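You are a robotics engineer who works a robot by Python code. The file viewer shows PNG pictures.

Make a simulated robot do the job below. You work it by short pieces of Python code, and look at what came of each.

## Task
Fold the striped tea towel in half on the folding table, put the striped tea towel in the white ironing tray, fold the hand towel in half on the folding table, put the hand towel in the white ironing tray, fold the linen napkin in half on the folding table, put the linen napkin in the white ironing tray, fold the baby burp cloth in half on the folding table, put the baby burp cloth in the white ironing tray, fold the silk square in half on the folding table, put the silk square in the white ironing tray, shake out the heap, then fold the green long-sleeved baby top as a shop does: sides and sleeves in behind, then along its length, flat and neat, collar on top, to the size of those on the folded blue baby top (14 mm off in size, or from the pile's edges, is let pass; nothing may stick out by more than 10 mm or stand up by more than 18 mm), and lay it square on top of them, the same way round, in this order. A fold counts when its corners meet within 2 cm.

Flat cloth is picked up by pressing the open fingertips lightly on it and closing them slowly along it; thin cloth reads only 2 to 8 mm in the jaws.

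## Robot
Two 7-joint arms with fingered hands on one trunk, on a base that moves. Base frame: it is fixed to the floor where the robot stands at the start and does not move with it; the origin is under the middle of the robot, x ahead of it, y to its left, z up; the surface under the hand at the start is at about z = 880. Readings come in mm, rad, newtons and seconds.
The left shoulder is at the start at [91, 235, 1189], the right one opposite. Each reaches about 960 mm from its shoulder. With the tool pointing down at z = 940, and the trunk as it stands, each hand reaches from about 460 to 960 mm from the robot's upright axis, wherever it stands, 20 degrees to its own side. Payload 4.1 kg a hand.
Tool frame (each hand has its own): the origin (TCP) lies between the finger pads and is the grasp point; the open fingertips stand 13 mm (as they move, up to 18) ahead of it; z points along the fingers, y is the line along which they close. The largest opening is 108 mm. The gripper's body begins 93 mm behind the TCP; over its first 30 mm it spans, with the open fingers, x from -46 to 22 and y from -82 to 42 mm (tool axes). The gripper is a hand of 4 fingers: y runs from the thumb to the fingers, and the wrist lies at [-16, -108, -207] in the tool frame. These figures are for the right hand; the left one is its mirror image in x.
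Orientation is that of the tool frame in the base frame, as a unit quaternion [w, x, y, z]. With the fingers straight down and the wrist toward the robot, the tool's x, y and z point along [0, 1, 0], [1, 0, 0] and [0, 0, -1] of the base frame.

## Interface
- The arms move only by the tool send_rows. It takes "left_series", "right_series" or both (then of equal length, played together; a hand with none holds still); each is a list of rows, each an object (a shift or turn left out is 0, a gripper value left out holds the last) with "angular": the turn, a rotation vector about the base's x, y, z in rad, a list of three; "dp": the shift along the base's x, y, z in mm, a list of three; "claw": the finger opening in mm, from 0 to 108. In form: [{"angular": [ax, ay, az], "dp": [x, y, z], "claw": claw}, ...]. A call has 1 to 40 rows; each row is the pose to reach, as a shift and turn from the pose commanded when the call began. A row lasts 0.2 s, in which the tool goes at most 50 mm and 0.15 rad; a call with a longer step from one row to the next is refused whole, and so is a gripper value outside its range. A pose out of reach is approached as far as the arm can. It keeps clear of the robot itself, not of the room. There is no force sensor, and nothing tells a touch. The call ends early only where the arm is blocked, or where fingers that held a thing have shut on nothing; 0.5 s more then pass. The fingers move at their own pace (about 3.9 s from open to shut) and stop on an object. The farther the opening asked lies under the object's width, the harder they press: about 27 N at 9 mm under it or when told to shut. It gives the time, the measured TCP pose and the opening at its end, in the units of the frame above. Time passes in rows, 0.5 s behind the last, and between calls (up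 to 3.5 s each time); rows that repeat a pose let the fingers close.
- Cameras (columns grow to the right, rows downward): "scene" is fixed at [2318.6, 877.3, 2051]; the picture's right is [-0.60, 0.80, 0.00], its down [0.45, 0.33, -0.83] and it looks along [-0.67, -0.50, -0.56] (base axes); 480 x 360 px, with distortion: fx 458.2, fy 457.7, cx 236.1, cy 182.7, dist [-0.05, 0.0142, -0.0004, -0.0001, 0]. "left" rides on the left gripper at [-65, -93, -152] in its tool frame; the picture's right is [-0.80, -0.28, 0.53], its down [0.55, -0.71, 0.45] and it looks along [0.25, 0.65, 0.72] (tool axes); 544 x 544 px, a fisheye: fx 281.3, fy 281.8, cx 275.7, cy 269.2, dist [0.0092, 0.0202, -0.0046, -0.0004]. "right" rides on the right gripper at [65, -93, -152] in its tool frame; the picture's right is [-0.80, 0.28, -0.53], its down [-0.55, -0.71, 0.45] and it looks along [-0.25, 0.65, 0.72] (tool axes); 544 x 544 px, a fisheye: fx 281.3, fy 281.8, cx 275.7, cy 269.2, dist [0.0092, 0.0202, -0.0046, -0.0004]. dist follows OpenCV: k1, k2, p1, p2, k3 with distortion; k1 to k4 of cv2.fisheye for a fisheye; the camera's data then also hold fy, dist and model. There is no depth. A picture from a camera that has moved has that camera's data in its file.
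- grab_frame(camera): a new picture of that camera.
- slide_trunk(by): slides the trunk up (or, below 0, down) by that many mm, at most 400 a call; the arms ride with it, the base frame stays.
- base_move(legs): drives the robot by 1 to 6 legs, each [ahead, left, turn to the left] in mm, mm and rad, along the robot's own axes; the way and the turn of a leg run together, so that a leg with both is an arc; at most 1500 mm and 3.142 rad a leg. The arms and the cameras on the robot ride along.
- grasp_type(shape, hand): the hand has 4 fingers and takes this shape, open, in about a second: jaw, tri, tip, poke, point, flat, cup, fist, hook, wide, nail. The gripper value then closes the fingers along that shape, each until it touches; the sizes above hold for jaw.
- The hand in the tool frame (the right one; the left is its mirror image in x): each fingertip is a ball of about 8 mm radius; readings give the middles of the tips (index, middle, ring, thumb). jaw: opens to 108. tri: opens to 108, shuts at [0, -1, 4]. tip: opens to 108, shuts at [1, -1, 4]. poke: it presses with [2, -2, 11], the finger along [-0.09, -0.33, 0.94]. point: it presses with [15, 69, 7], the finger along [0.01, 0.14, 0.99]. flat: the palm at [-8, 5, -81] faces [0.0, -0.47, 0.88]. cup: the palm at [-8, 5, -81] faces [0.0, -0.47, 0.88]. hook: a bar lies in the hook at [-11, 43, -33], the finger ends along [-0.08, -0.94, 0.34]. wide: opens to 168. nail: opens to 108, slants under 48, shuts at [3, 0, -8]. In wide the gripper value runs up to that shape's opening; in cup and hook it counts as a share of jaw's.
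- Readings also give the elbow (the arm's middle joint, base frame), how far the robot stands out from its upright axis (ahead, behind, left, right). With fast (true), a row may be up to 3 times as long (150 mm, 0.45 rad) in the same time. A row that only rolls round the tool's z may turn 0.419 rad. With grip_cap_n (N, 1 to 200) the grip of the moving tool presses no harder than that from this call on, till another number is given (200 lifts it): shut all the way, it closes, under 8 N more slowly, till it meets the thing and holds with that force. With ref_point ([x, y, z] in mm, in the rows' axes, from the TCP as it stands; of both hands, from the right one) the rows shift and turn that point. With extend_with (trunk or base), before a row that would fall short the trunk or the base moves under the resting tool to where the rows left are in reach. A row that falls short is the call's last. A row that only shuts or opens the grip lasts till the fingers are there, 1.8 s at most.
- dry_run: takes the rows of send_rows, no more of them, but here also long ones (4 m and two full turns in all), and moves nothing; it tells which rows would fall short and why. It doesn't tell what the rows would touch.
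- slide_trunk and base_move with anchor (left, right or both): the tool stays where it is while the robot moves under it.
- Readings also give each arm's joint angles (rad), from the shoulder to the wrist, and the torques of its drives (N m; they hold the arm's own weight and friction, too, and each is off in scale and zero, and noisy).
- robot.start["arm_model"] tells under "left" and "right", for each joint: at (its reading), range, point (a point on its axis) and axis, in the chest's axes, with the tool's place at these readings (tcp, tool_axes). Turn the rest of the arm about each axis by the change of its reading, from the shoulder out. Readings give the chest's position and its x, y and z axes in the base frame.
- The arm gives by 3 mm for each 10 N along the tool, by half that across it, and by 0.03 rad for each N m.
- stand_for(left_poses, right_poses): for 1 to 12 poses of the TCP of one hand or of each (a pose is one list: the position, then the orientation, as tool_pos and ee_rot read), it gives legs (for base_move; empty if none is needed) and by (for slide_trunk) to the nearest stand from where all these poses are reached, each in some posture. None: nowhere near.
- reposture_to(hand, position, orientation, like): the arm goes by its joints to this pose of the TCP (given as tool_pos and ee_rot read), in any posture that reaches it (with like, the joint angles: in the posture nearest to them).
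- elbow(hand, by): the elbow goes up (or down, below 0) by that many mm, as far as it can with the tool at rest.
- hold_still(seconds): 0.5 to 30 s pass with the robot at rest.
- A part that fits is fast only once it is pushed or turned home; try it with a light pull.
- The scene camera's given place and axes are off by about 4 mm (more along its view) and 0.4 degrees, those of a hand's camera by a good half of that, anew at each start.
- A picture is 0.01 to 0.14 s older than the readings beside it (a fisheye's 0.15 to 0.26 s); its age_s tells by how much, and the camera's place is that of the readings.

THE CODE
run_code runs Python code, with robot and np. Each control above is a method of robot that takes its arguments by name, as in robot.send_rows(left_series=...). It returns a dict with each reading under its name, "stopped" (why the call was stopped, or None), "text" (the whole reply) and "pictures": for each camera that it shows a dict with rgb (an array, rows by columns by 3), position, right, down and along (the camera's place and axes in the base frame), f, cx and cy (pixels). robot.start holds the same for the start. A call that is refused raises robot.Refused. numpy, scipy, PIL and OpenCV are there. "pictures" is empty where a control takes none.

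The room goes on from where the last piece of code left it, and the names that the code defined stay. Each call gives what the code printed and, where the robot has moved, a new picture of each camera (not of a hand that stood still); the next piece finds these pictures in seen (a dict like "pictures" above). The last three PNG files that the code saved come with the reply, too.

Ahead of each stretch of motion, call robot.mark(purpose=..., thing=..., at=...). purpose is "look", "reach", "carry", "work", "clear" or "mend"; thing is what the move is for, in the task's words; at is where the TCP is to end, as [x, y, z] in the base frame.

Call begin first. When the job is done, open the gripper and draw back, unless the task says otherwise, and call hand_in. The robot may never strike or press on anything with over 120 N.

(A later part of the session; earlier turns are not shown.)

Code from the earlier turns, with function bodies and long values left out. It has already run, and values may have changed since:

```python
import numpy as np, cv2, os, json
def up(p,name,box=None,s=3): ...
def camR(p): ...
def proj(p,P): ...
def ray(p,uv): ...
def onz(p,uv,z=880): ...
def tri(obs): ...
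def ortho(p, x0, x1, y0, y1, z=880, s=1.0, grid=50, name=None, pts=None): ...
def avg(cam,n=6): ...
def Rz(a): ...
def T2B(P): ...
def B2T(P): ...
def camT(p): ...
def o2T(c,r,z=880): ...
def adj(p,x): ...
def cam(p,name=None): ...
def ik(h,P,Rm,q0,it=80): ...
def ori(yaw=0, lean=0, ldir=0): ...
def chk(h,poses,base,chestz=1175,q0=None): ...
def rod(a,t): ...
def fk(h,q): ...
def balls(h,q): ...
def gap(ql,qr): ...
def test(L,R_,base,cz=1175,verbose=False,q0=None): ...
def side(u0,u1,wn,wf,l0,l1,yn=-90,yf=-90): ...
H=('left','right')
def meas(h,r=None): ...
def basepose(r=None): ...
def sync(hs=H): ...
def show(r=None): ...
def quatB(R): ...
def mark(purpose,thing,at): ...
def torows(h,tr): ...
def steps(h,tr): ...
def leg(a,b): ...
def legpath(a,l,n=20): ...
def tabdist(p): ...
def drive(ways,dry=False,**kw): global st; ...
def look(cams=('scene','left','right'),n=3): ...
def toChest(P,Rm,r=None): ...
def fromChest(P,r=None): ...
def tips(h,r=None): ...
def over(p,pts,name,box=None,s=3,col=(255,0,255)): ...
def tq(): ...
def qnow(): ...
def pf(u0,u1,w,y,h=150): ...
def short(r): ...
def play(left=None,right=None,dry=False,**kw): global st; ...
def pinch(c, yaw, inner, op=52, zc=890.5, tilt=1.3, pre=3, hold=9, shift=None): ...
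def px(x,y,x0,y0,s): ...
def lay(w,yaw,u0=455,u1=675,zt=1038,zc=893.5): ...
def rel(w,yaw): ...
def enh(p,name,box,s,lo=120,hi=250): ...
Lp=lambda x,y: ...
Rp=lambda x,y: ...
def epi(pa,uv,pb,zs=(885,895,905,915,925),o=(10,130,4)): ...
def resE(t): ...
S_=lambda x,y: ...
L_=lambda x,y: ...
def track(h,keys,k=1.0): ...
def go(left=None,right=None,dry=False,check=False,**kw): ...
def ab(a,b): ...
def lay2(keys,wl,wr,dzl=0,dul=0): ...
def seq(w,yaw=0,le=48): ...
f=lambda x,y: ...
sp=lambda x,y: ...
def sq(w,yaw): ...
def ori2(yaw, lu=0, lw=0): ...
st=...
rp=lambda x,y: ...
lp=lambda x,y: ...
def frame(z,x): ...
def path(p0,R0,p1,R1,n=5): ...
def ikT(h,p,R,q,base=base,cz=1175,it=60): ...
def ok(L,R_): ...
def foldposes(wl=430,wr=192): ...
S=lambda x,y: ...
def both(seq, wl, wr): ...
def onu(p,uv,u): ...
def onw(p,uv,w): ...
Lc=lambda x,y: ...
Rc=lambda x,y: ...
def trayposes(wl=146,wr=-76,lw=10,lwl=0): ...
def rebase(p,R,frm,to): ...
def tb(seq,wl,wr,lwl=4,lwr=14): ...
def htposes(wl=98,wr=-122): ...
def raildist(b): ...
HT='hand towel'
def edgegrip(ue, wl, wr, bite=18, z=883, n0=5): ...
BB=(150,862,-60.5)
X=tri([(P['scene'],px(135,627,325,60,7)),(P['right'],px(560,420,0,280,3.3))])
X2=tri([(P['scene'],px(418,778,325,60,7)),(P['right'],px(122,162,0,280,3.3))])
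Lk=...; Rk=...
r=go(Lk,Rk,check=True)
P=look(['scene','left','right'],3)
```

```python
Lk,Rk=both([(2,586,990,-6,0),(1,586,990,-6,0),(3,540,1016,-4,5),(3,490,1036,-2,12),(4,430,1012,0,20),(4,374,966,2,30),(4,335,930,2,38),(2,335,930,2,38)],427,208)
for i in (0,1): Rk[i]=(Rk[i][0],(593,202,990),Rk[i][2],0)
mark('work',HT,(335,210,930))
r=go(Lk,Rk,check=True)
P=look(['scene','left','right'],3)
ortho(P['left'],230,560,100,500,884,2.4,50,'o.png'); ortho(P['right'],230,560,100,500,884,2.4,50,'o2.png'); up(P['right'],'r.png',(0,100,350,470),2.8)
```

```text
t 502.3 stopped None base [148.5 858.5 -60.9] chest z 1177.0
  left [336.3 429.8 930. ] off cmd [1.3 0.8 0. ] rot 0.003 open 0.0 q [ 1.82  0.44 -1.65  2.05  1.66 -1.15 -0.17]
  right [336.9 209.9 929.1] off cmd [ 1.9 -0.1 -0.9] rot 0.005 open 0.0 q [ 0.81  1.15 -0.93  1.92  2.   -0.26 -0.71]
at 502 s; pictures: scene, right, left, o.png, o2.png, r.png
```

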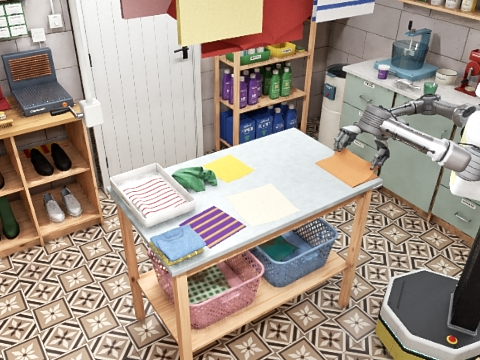

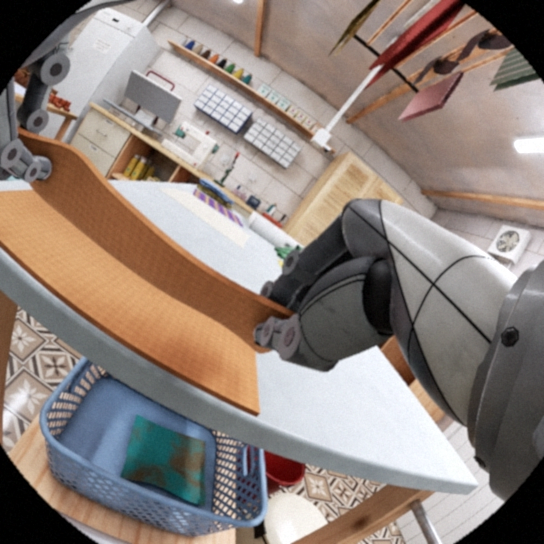

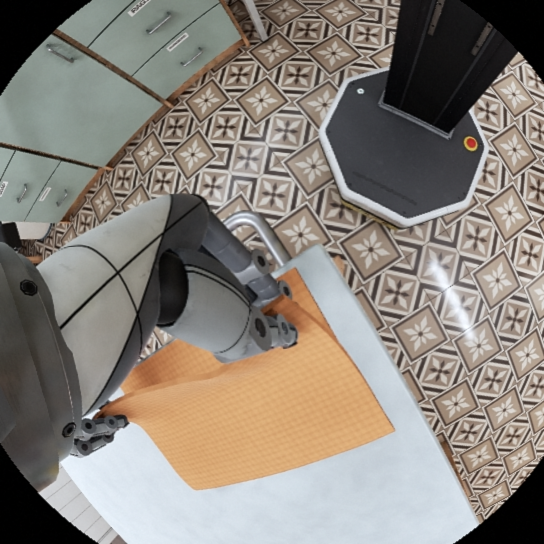

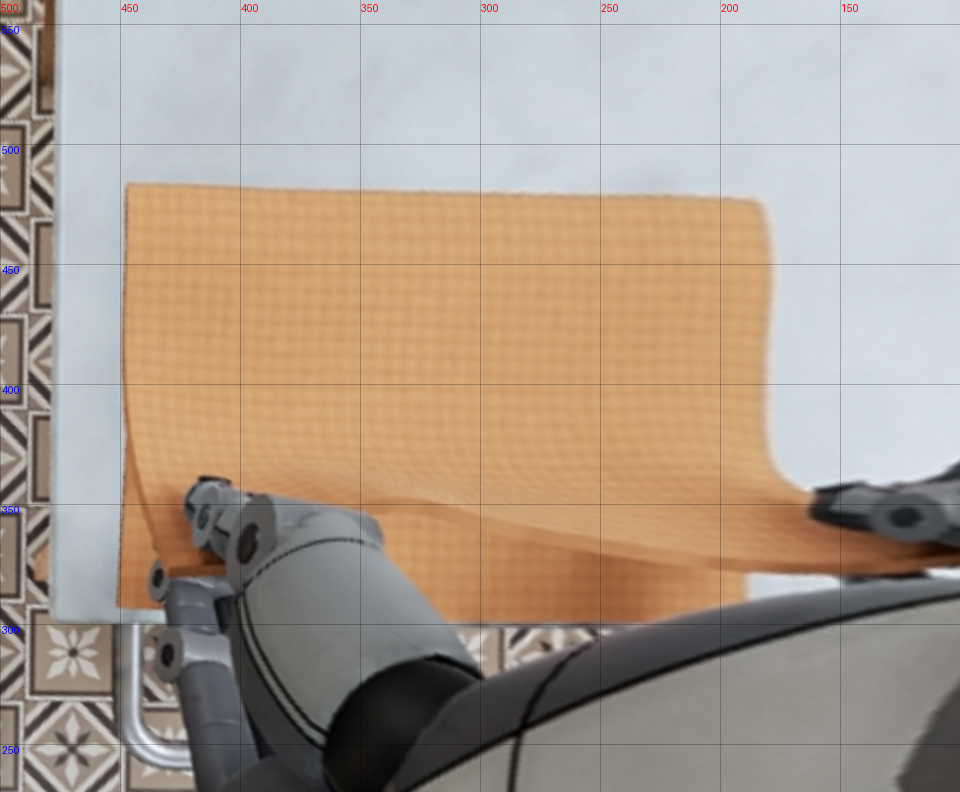

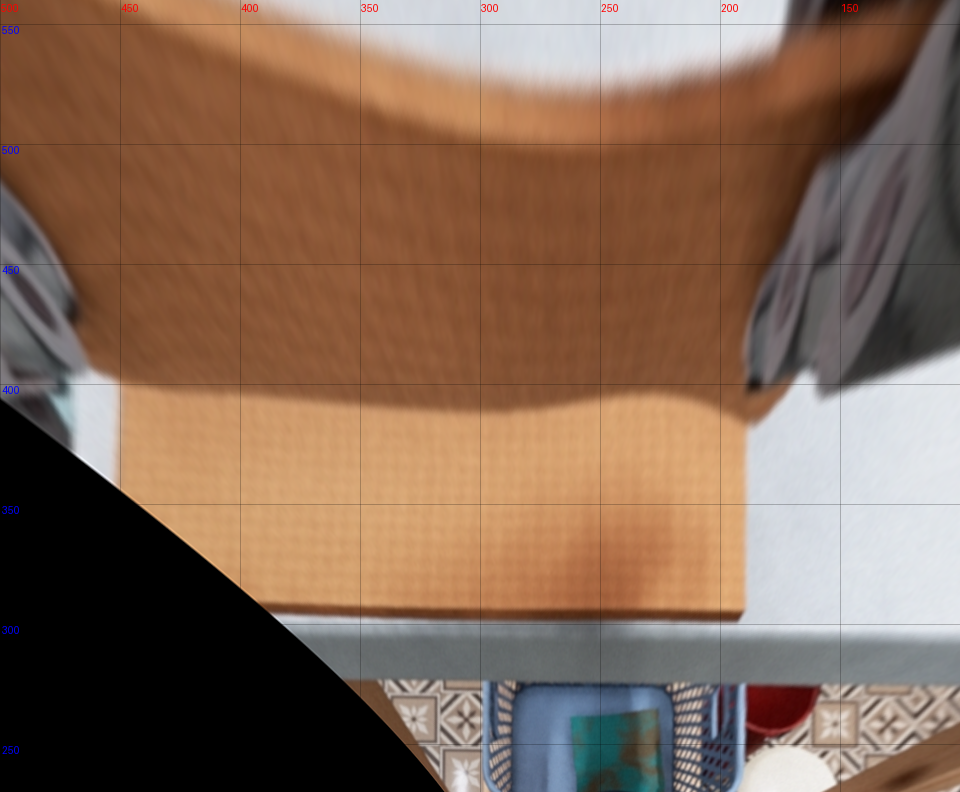

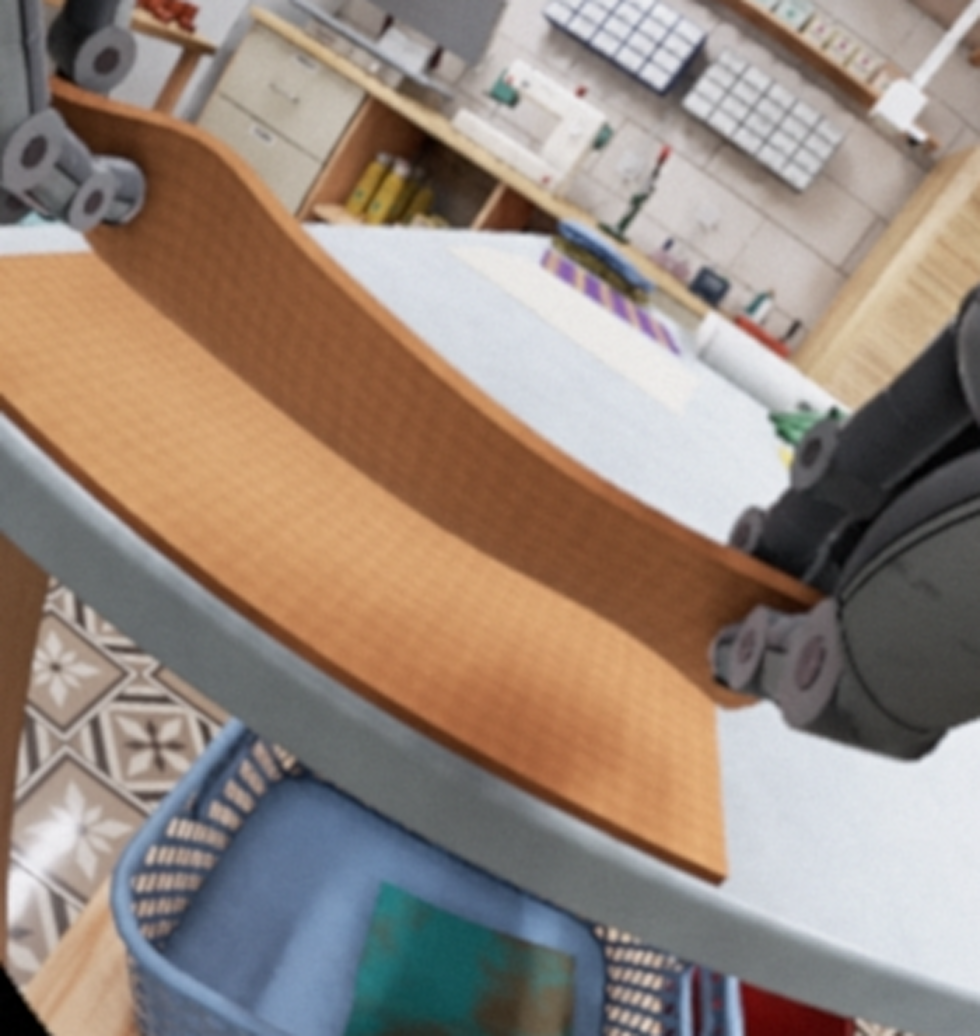

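```python
up(P['left'],'l.png',(240,255,340,355),9); up(P['left'],'l2.png',(60,370,160,470),9); up(P['right'],'r.png',(220,260,330,370),9)
for h in H: print(h,np.round(tips(h)).tolist())
```

```text
left [[336.0, 439.0, 923.0], [335.0, 423.0, 921.0], [336.0, 402.0, 929.0], [345.0, 431.0, 931.0]]
right [[346.0, 220.0, 930.0], [345.0, 200.0, 930.0], [332.0, 184.0, 928.0], [334.0, 212.0, 924.0]]
at 502 s; pictures: l.png, l2.png, r.png
```

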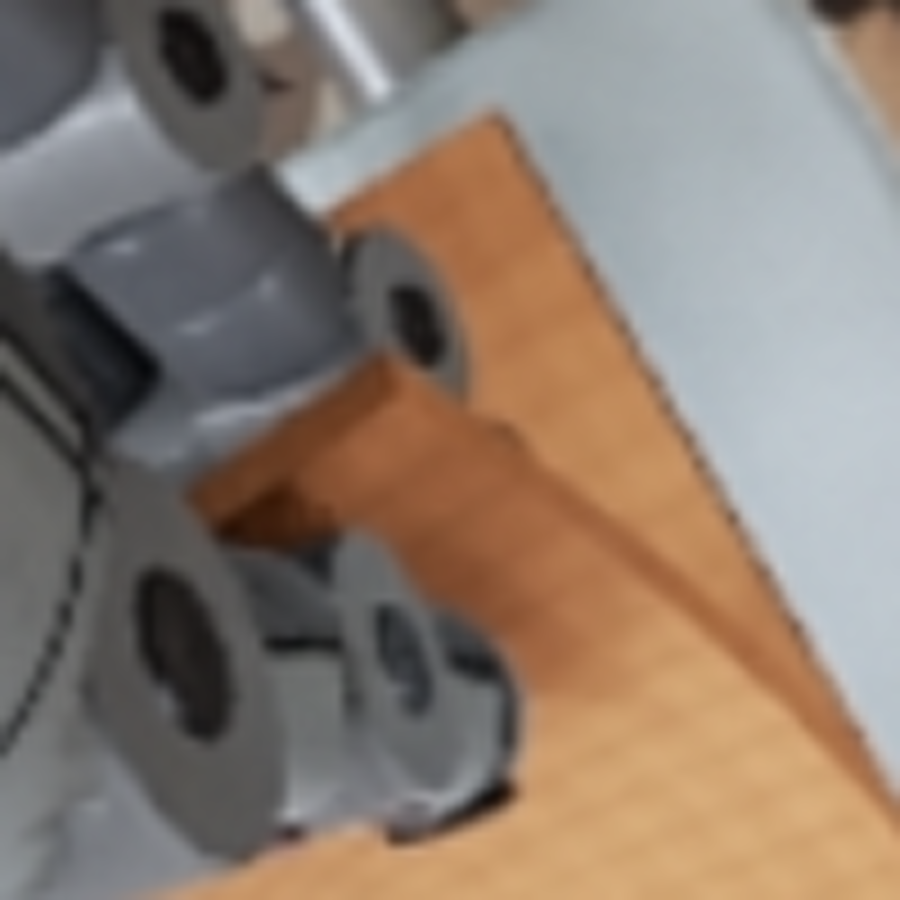

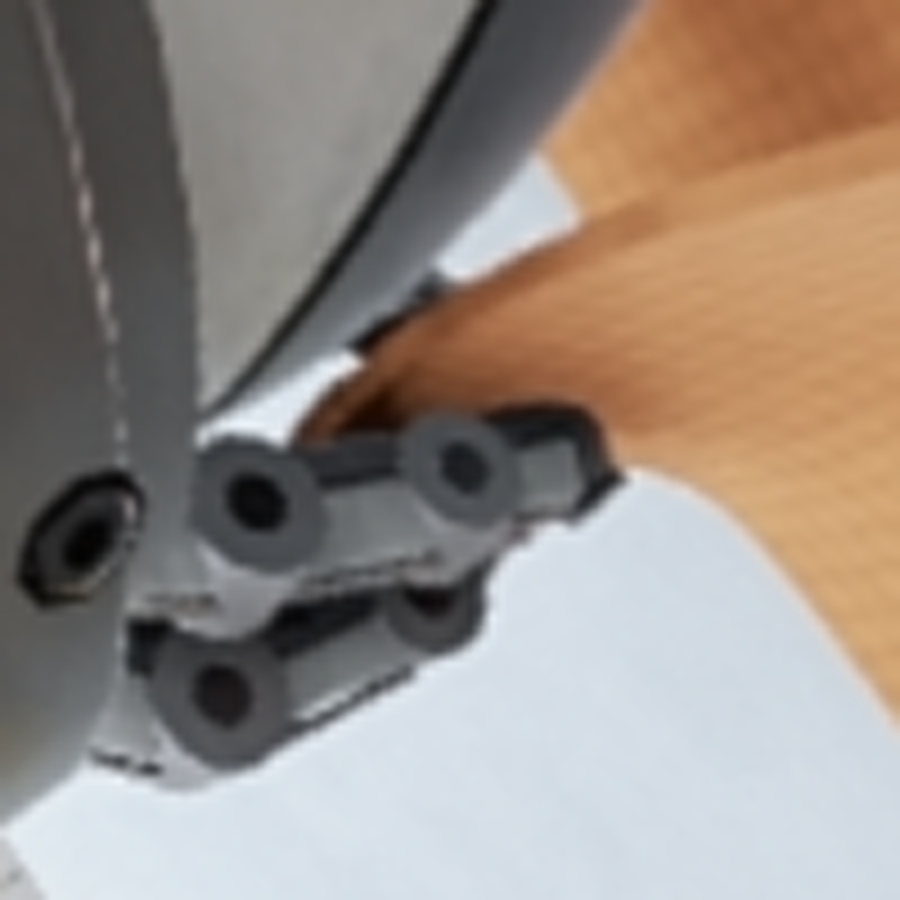

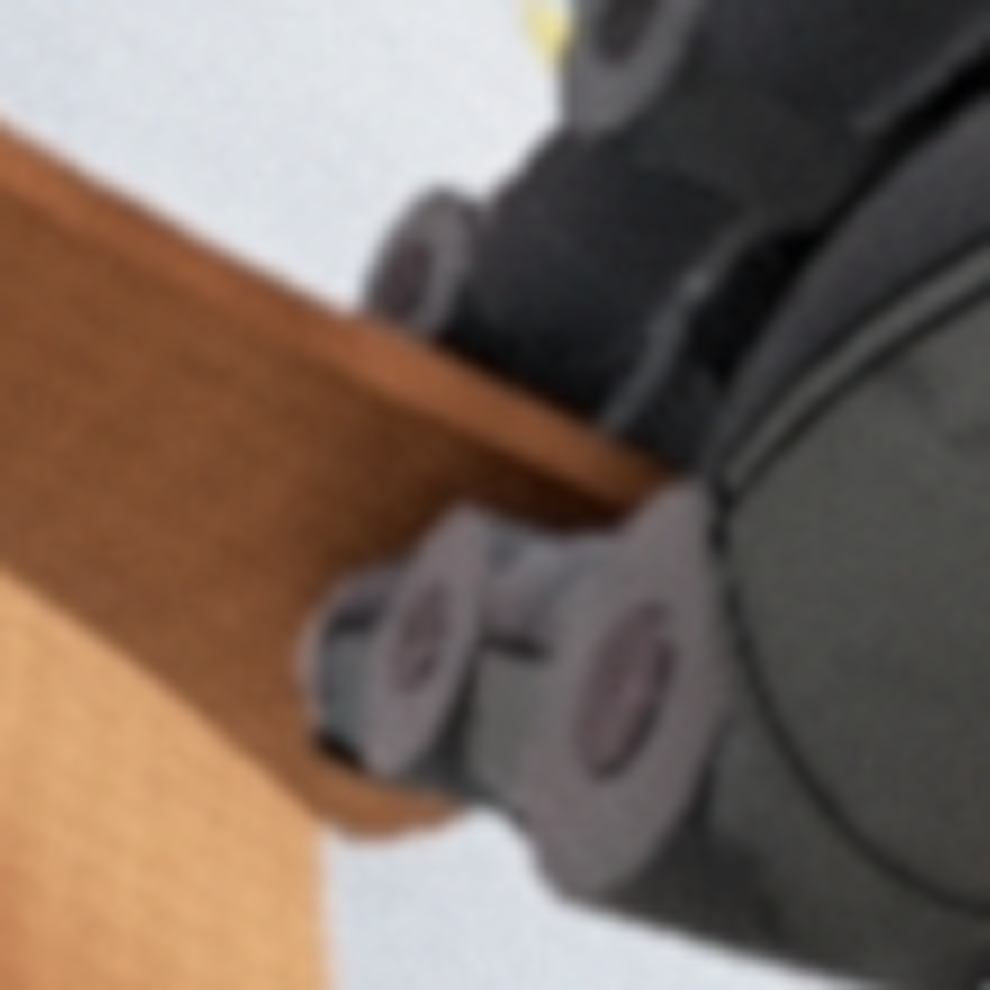

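```python
print(tri([(P['left'],px(392,365,240,255,9)),(P['right'],px(54,88,0,100,2.8))]))
for u in (318,324,330): print(np.round(onu(P['left'],px(392,365,240,255,9),u)), np.round(onu(P['right'],px(620,470,220,260,9),u)))
for w in (195,205,215): print(np.round(onw(P['left'],px(330,410,60,370,9),w)))
```

```text
(array([326.36713316, 439.77867663, 940.62775336]), [9.3, 9.3])
[ 318.  470. 1020.] [318. 214. 950.]
[324. 388. 739.] [324. 212. 948.]
[330. 306. 459.] [330. 209. 947.]
[324. 195. 939.]
[324. 205. 945.]
[323. 215. 950.]
at 502 s; pictures: none, as the robot has not moved
```

```python
mark('work',HT,(329,212,904))
Lk=[(4,(329,433,905),ori(180,45,180),0),(1,None,None,0),(1,None,None,14),(2,None,None,14)]
Rk=[(4,(329,212,905),ori(0,45,180),0),(1,None,None,0),(1,None,None,14),(2,None,None,14)]
r=go(Lk,Rk,check=True)
mark('clear',HT,(272,212,906))
r=go([(3,(300,433,909),ori(180,50,180),16),(3,(272,432,908),ori(180,55,180),38),(1,None,None,38)],[(3,(300,212,909),ori(0,50,180),16),(3,(272,212,908),ori(0,55,180),38),(1,None,None,38)],check=True)
P=look(['scene','left','right'],3)
ortho(P['left'],230,560,100,500,886,2.4,50,'o.png'); up(P['left'],'l.png',(90,220,440,510),3); up(P['right'],'r.png',(0,120,330,470),3)
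```

```text
t 505.1 stopped None base [148.5 858.5 -60.9] chest z 1177.1
  left [330.7 433.5 906.9] off cmd [1.7 0.5 1.9] rot 0.007 open 14.6 q [ 1.83  0.34 -1.71  2.01  1.61 -1.2  -0.1 ]
  right [330.7 211.9 905.5] off cmd [ 1.7 -0.1  0.5] rot 0.004 open 15.8 q [ 0.57  1.02 -0.65  1.85  2.12 -0.39 -0.99]
t 507.0 stopped None base [148.5 858.5 -60.9] chest z 1176.8
  left [273.6 432.8 908. ] off cmd [1.6 0.8 0. ] rot 0.003 open 37.3 q [ 1.91  0.11 -1.7   1.87  1.68 -1.34 -0.02]
  right [273.5 212.1 907.4] off cmd [ 1.5  0.1 -0.6] rot 0.002 open 38.7 q [ 0.3   0.9  -0.28  1.8   2.34 -0.63 -1.3 ]
at 508 s; pictures: scene, right, left, o.png, l.png, r.png
```

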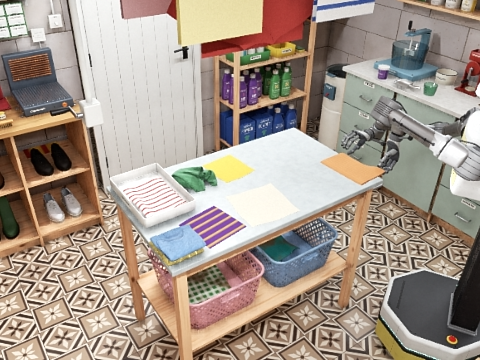

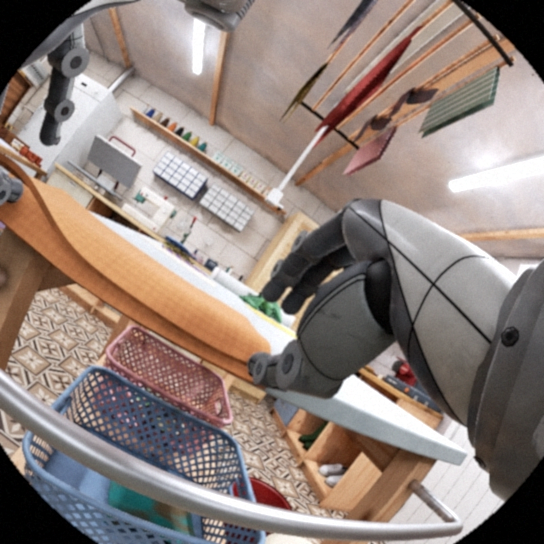

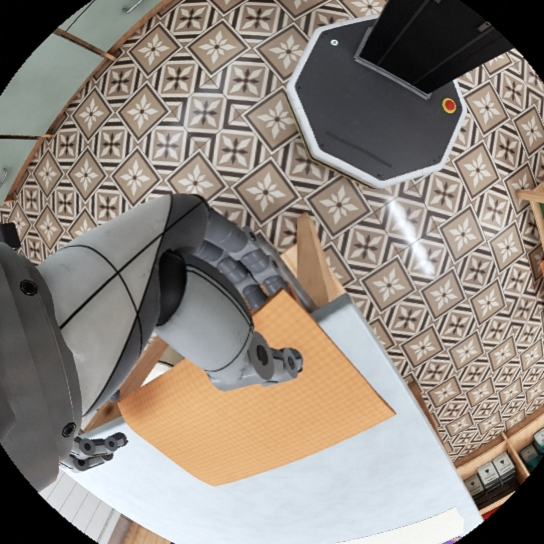

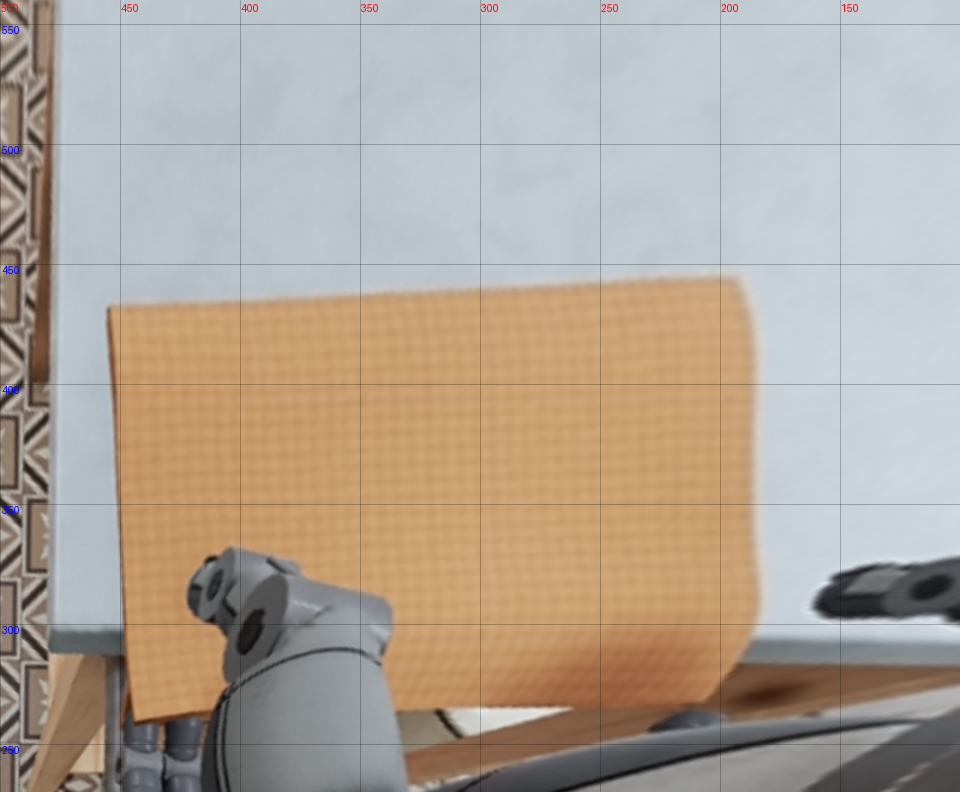

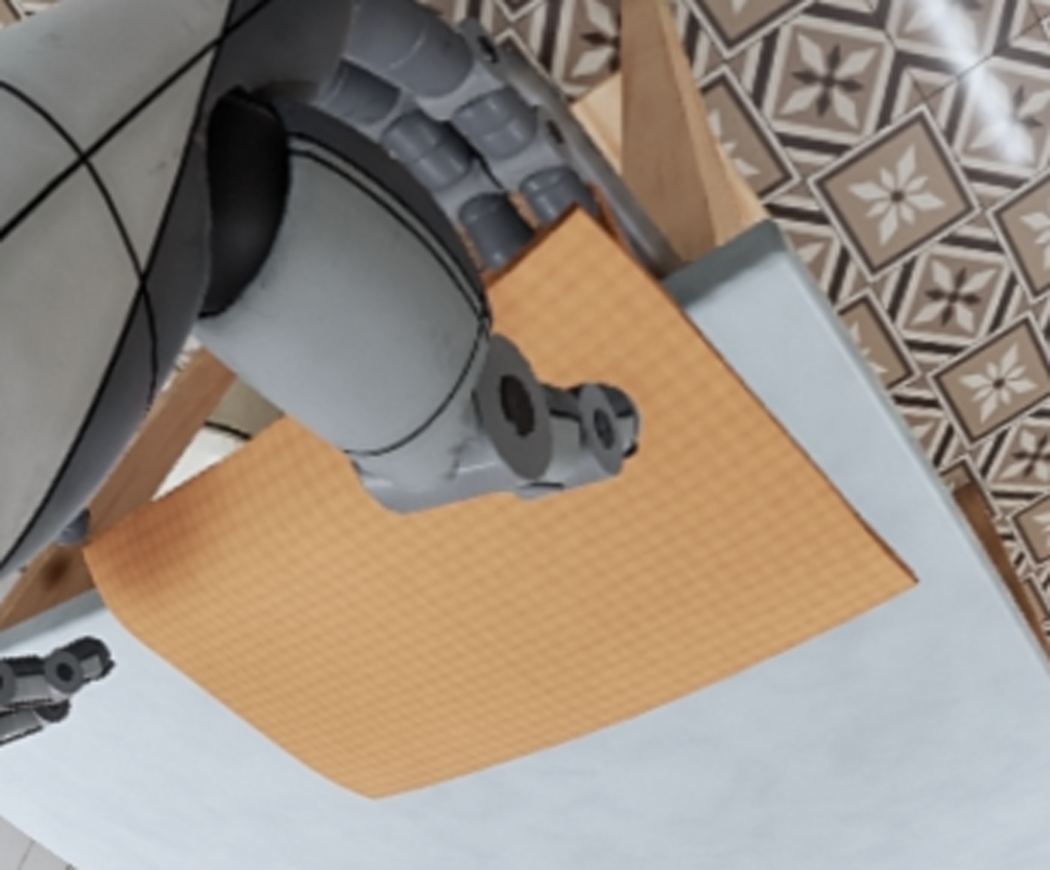

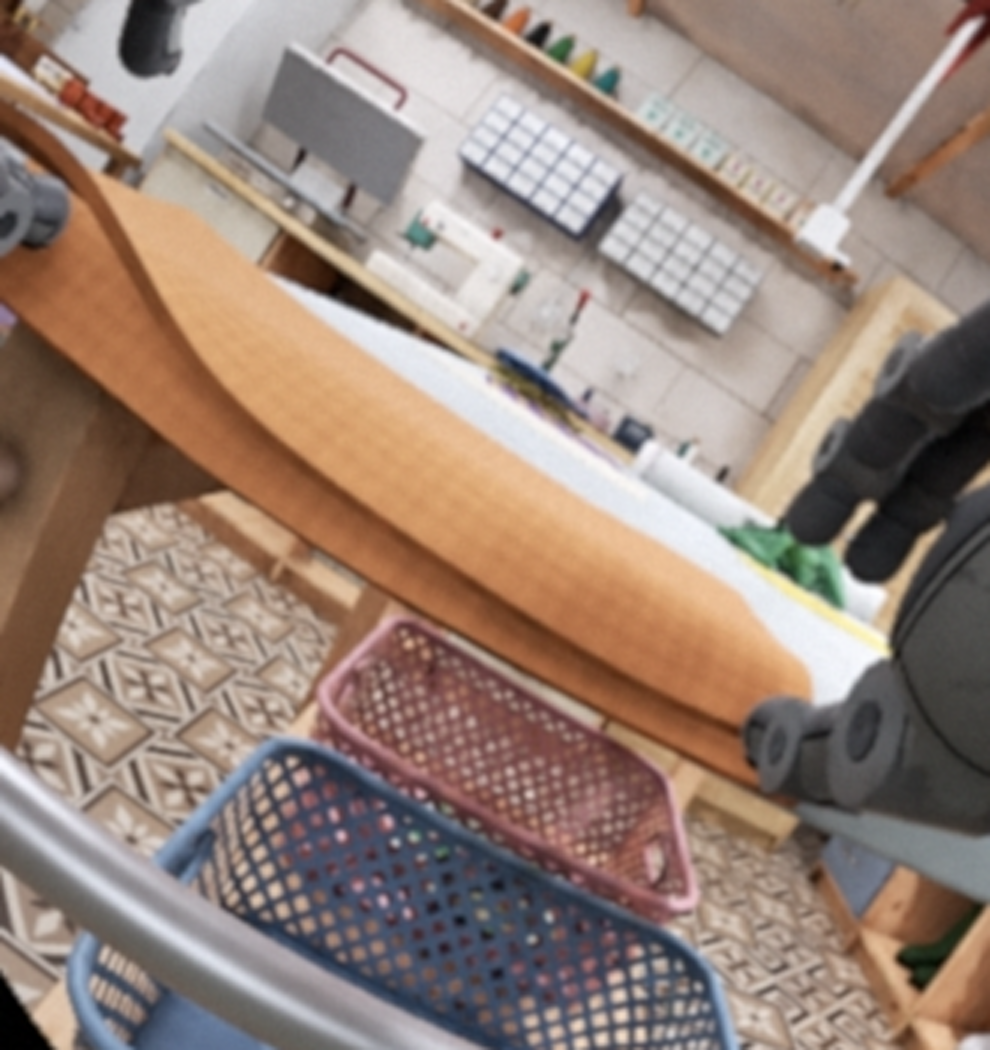

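```python
mark('mend',HT,(436,222,896.5))
Lk=[(3,(246,432,912),None,30),(5,(290,428,965),ori(180,28,180),14),(5,(385,425,925),ori(180,0,180),14),(3,(390,425,896.5),None,14),(1,None,None,14),(5,(438,423,896.5),None,14),(1,None,None,14),(2,(438,423,915),None,14),(4,(350,425,940),None,14),(2,None,None,14)]
Rk=[(3,(250,212,916),None,30),(5,(292,218,965),ori(0,28,180),14),(5,(397,222,925),ori(0,0,180),14),(3,(402,222,896.5),None,14),(1,None,None,14),(5,(437,222,896.5),None,14),(1,None,None,14),(2,(437,222,915),None,14),(4,(350,220,940),None,14),(2,None,None,14)]
r=go(Lk,Rk,check=True)
P=look(['scene','left','right'],3)
ortho(P['left'],230,560,100,500,886,2.4,50,'o.png'); ortho(P['right'],230,560,100,500,886,2.4,50,'o2.png'); up(P['right'],'r.png',(0,120,330,470),3)
```

```text
t 514.4 stopped None base [148.5 858.5 -60.9] chest z 1176.6
  left [351.8 425.3 939.8] off cmd [ 1.8  0.3 -0.2] rot 0.004 open 14.7 q [ 1.47  0.76 -1.36  2.04  1.94 -0.92 -0.66]
  right [351.3 219.  939.8] off cmd [ 1.3 -1.  -0.2] rot 0.005 open 15.2 q [ 1.3   1.06 -1.31  1.9   1.51 -0.78  0.05]
at 514 s; pictures: scene, right, left, o.png, o2.png, r.png
```

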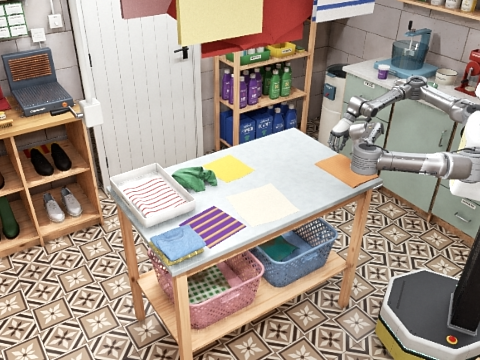

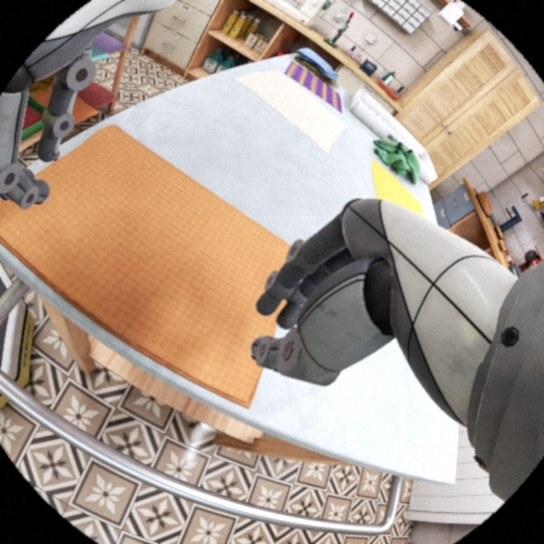

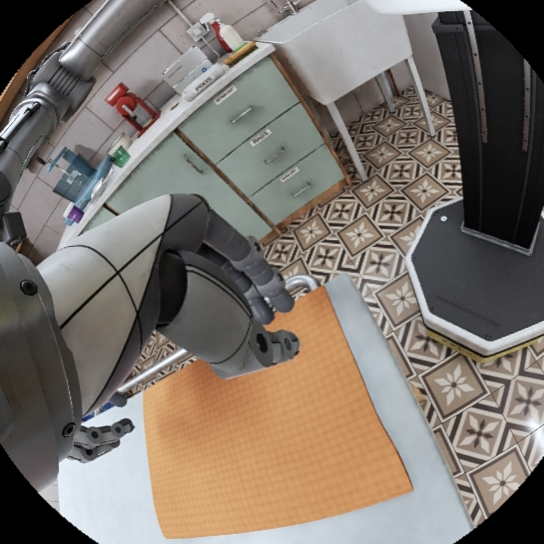

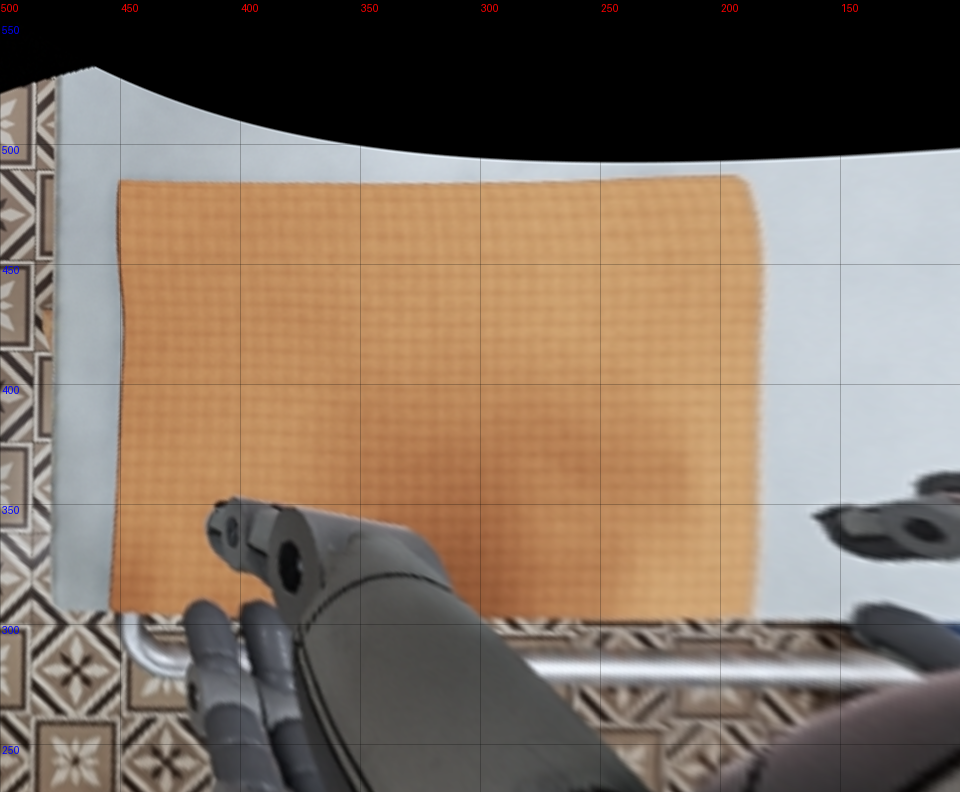

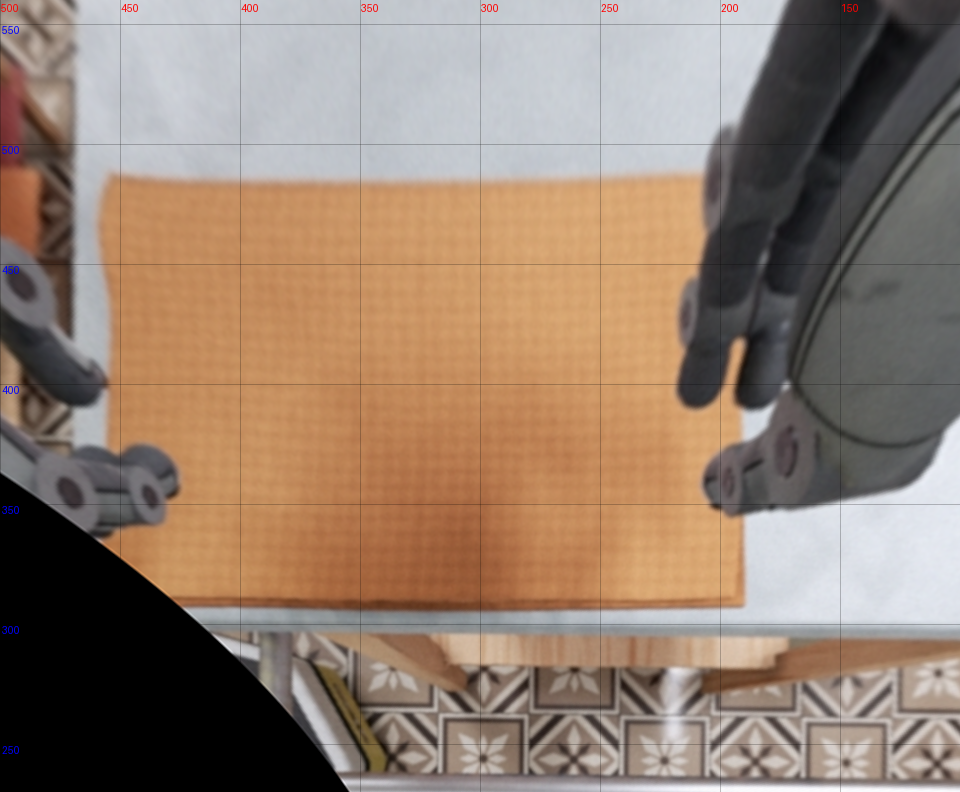

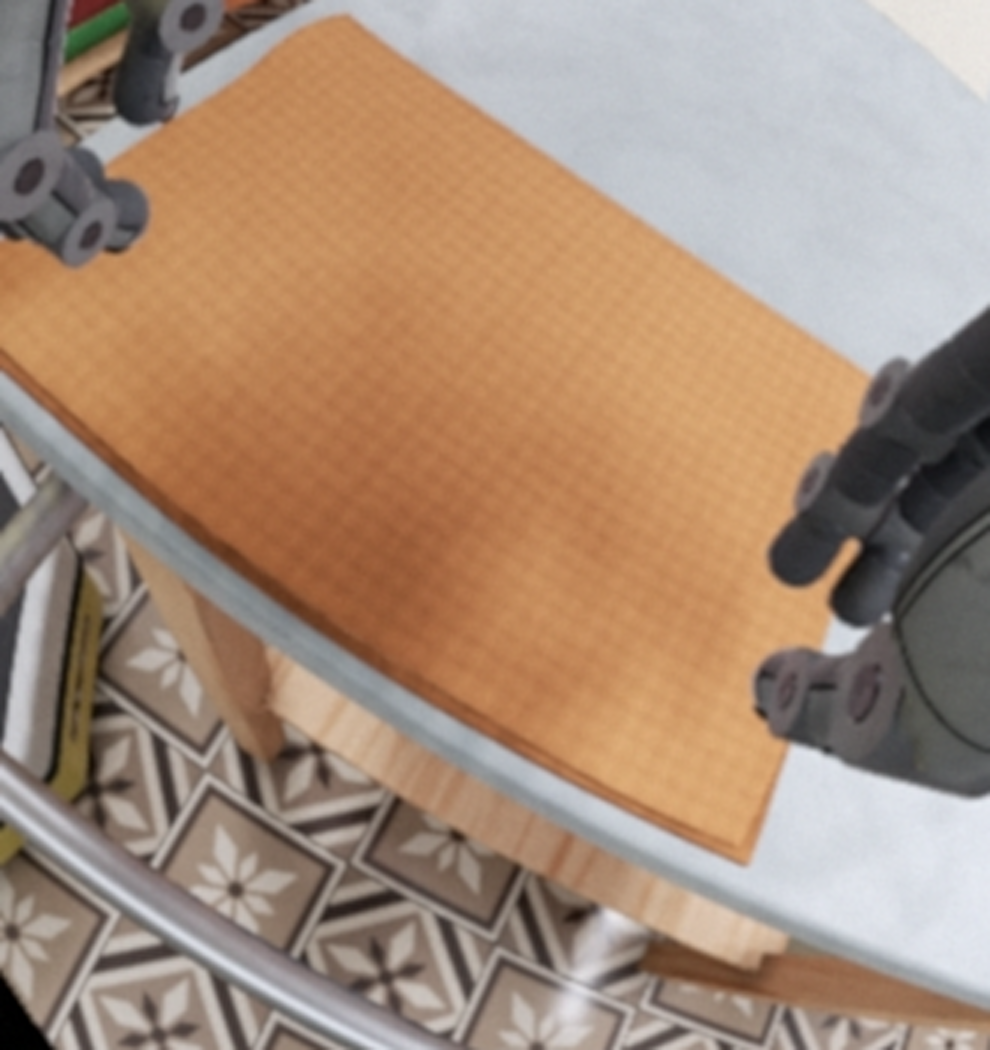

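```python
mark('reach',HT,(250,212,900))
Lk=[(4,(347,427,896.5),None,14),(1,None,None,14),(4,(313,427,896.5),None,14),(1,None,None,14),(2,(311,427,916),None,14),(8,(250,431,902),ori(180,55,180),34),(1,None,None,34)]
Rk=[(4,(347,218,896.5),None,14),(1,None,None,14),(4,(313,218,896.5),None,14),(1,None,None,14),(2,(311,218,916),None,14),(8,(250,212,902),ori(0,55,180),34),(1,None,None,34)]
r=go(Lk,Rk,check=True)
P=look(['scene','left','right'],3)
ortho(P['left'],230,560,100,500,886,2.4,50,'o.png'); up(P['right'],'r.png',(0,120,330,470),3)
```

```text
t 519.1 stopped None base [148.5 858.5 -60.9] chest z 1176.0
  left [252.  431.6 901.8] off cmd [ 2.   0.6 -0.2] rot 0.003 open 33.1 q [ 1.91  0.05 -1.7   1.83  1.69 -1.34 -0.  ]
  right [251.2 211.3 901.8] off cmd [ 1.2 -0.7 -0.2] rot 0.003 open 34.3 q [ 0.28  0.96 -0.29  1.78  2.44 -0.64 -1.38]
at 519 s; pictures: scene, right, left, o.png, r.png
```

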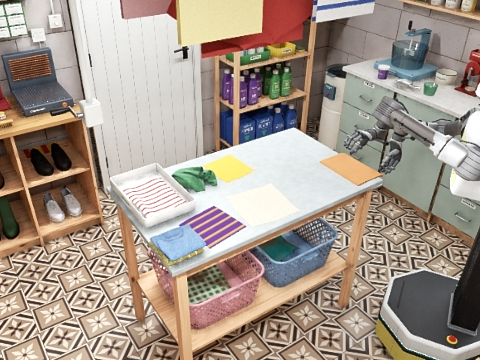

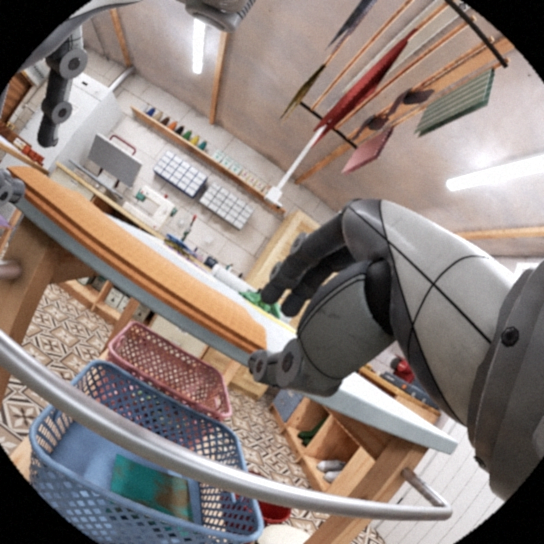

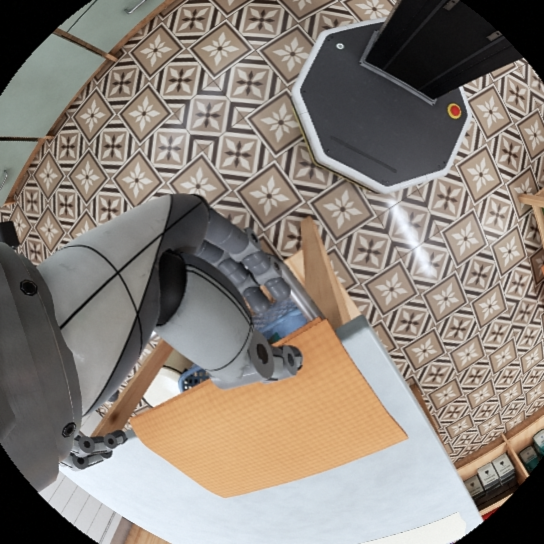

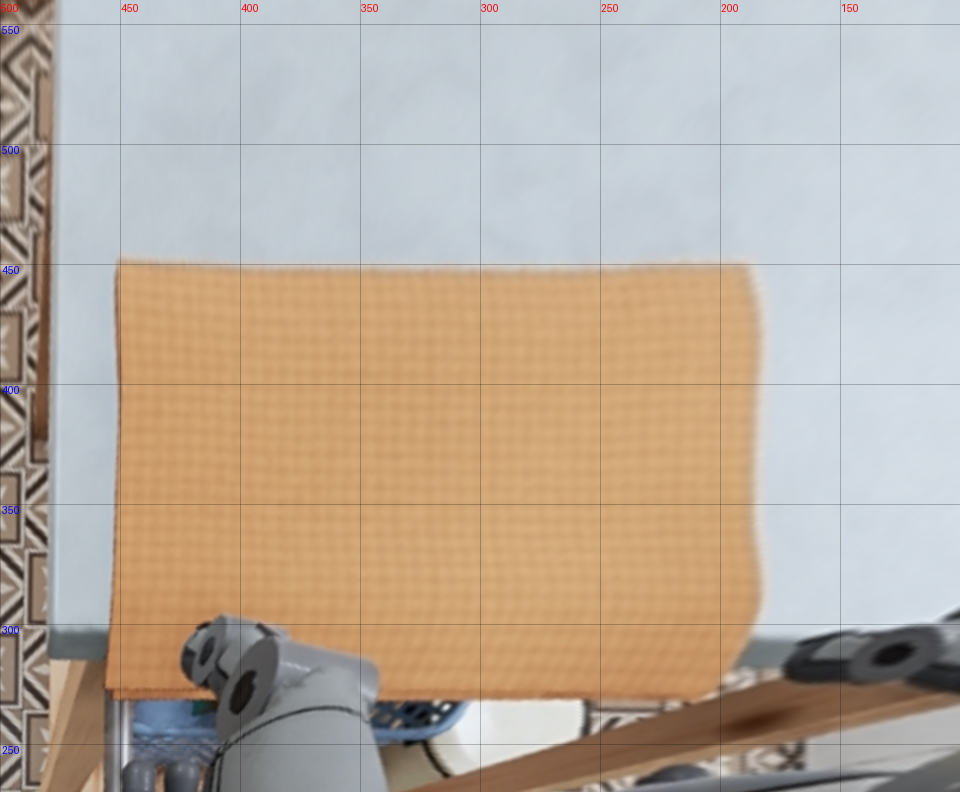

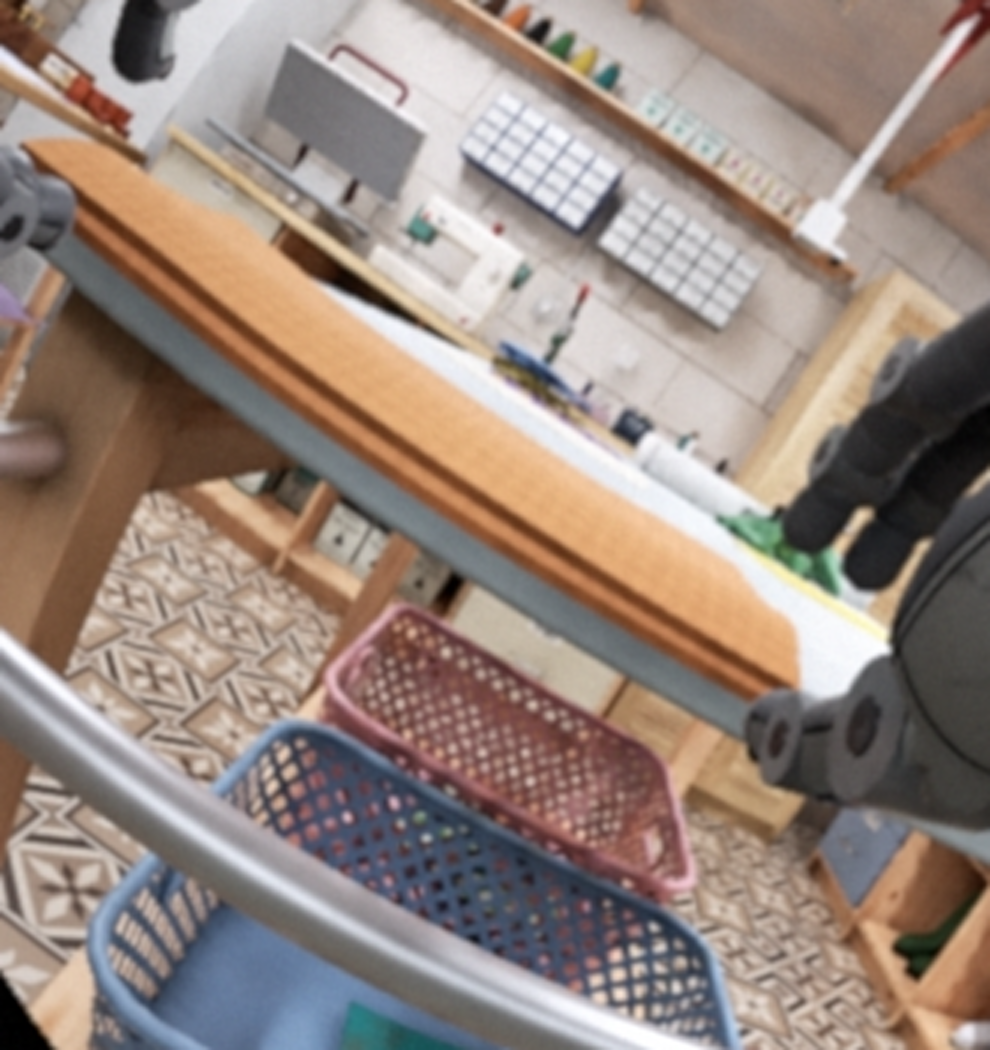

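```python
Lk,Rk=edgegrip((272,272),433,211,bite=17,z=882)
mark('reach',HT,(286,211,883))
r=go(Lk,Rk,check=True)
for h in H: print(st[h+'_fingertips'])
mark('carry',HT,(335,213,970))
r=go([(7,(335,431,970),ori(180,35,180),0),(1,None,None,0)],[(7,(335,213,970),ori(0,35,180),0),(1,None,None,0)],check=True)
P=look(['right'],3); up(P['right'],'r.png',(0,80,330,430),3)
```

```text
t 524.5 stopped None base [148.5 858.5 -60.9] chest z 1177.6
  left [287.7 433.8 884.3] off cmd [1.2 0.8 1.3] rot 0.003 open 0.0 q [ 1.88  0.11 -1.77  1.88  1.63 -1.29 -0.01]
  right [287.3 210.9 884.9] off cmd [ 0.8 -0.1  1.9] rot 0.005 open 5.7 q [ 0.34  0.88 -0.35  1.72  2.4  -0.62 -1.4 ]
[[-8.8, 1.0, 4.8], [10.5, 2.1, 4.3], [28.5, 2.6, 1.1], [-0.7, -16.4, 5.2]]
[[8.7, 17.7, 5.6], [-8.4, 18.3, 4.7], [-27.2, 7.5, -0.7], [2.2, 0.4, 1.9]]
t 527.3 stopped None base [148.5 858.5 -60.9] chest z 1177.0
  left [336.6 431.1 969.6] off cmd [ 1.6  0.1 -0.4] rot 0.002 open 0.0 q [ 1.84  0.51 -1.57  2.06  1.75 -1.18 -0.22]
  right [335.7 211.9 969.5] off cmd [ 0.7 -1.1 -0.5] rot 0.002 open 4.7 q [ 1.07  1.25 -1.18  1.97  2.09 -0.19 -0.64]
at 527 s; pictures: scene, right, left, r.png
```

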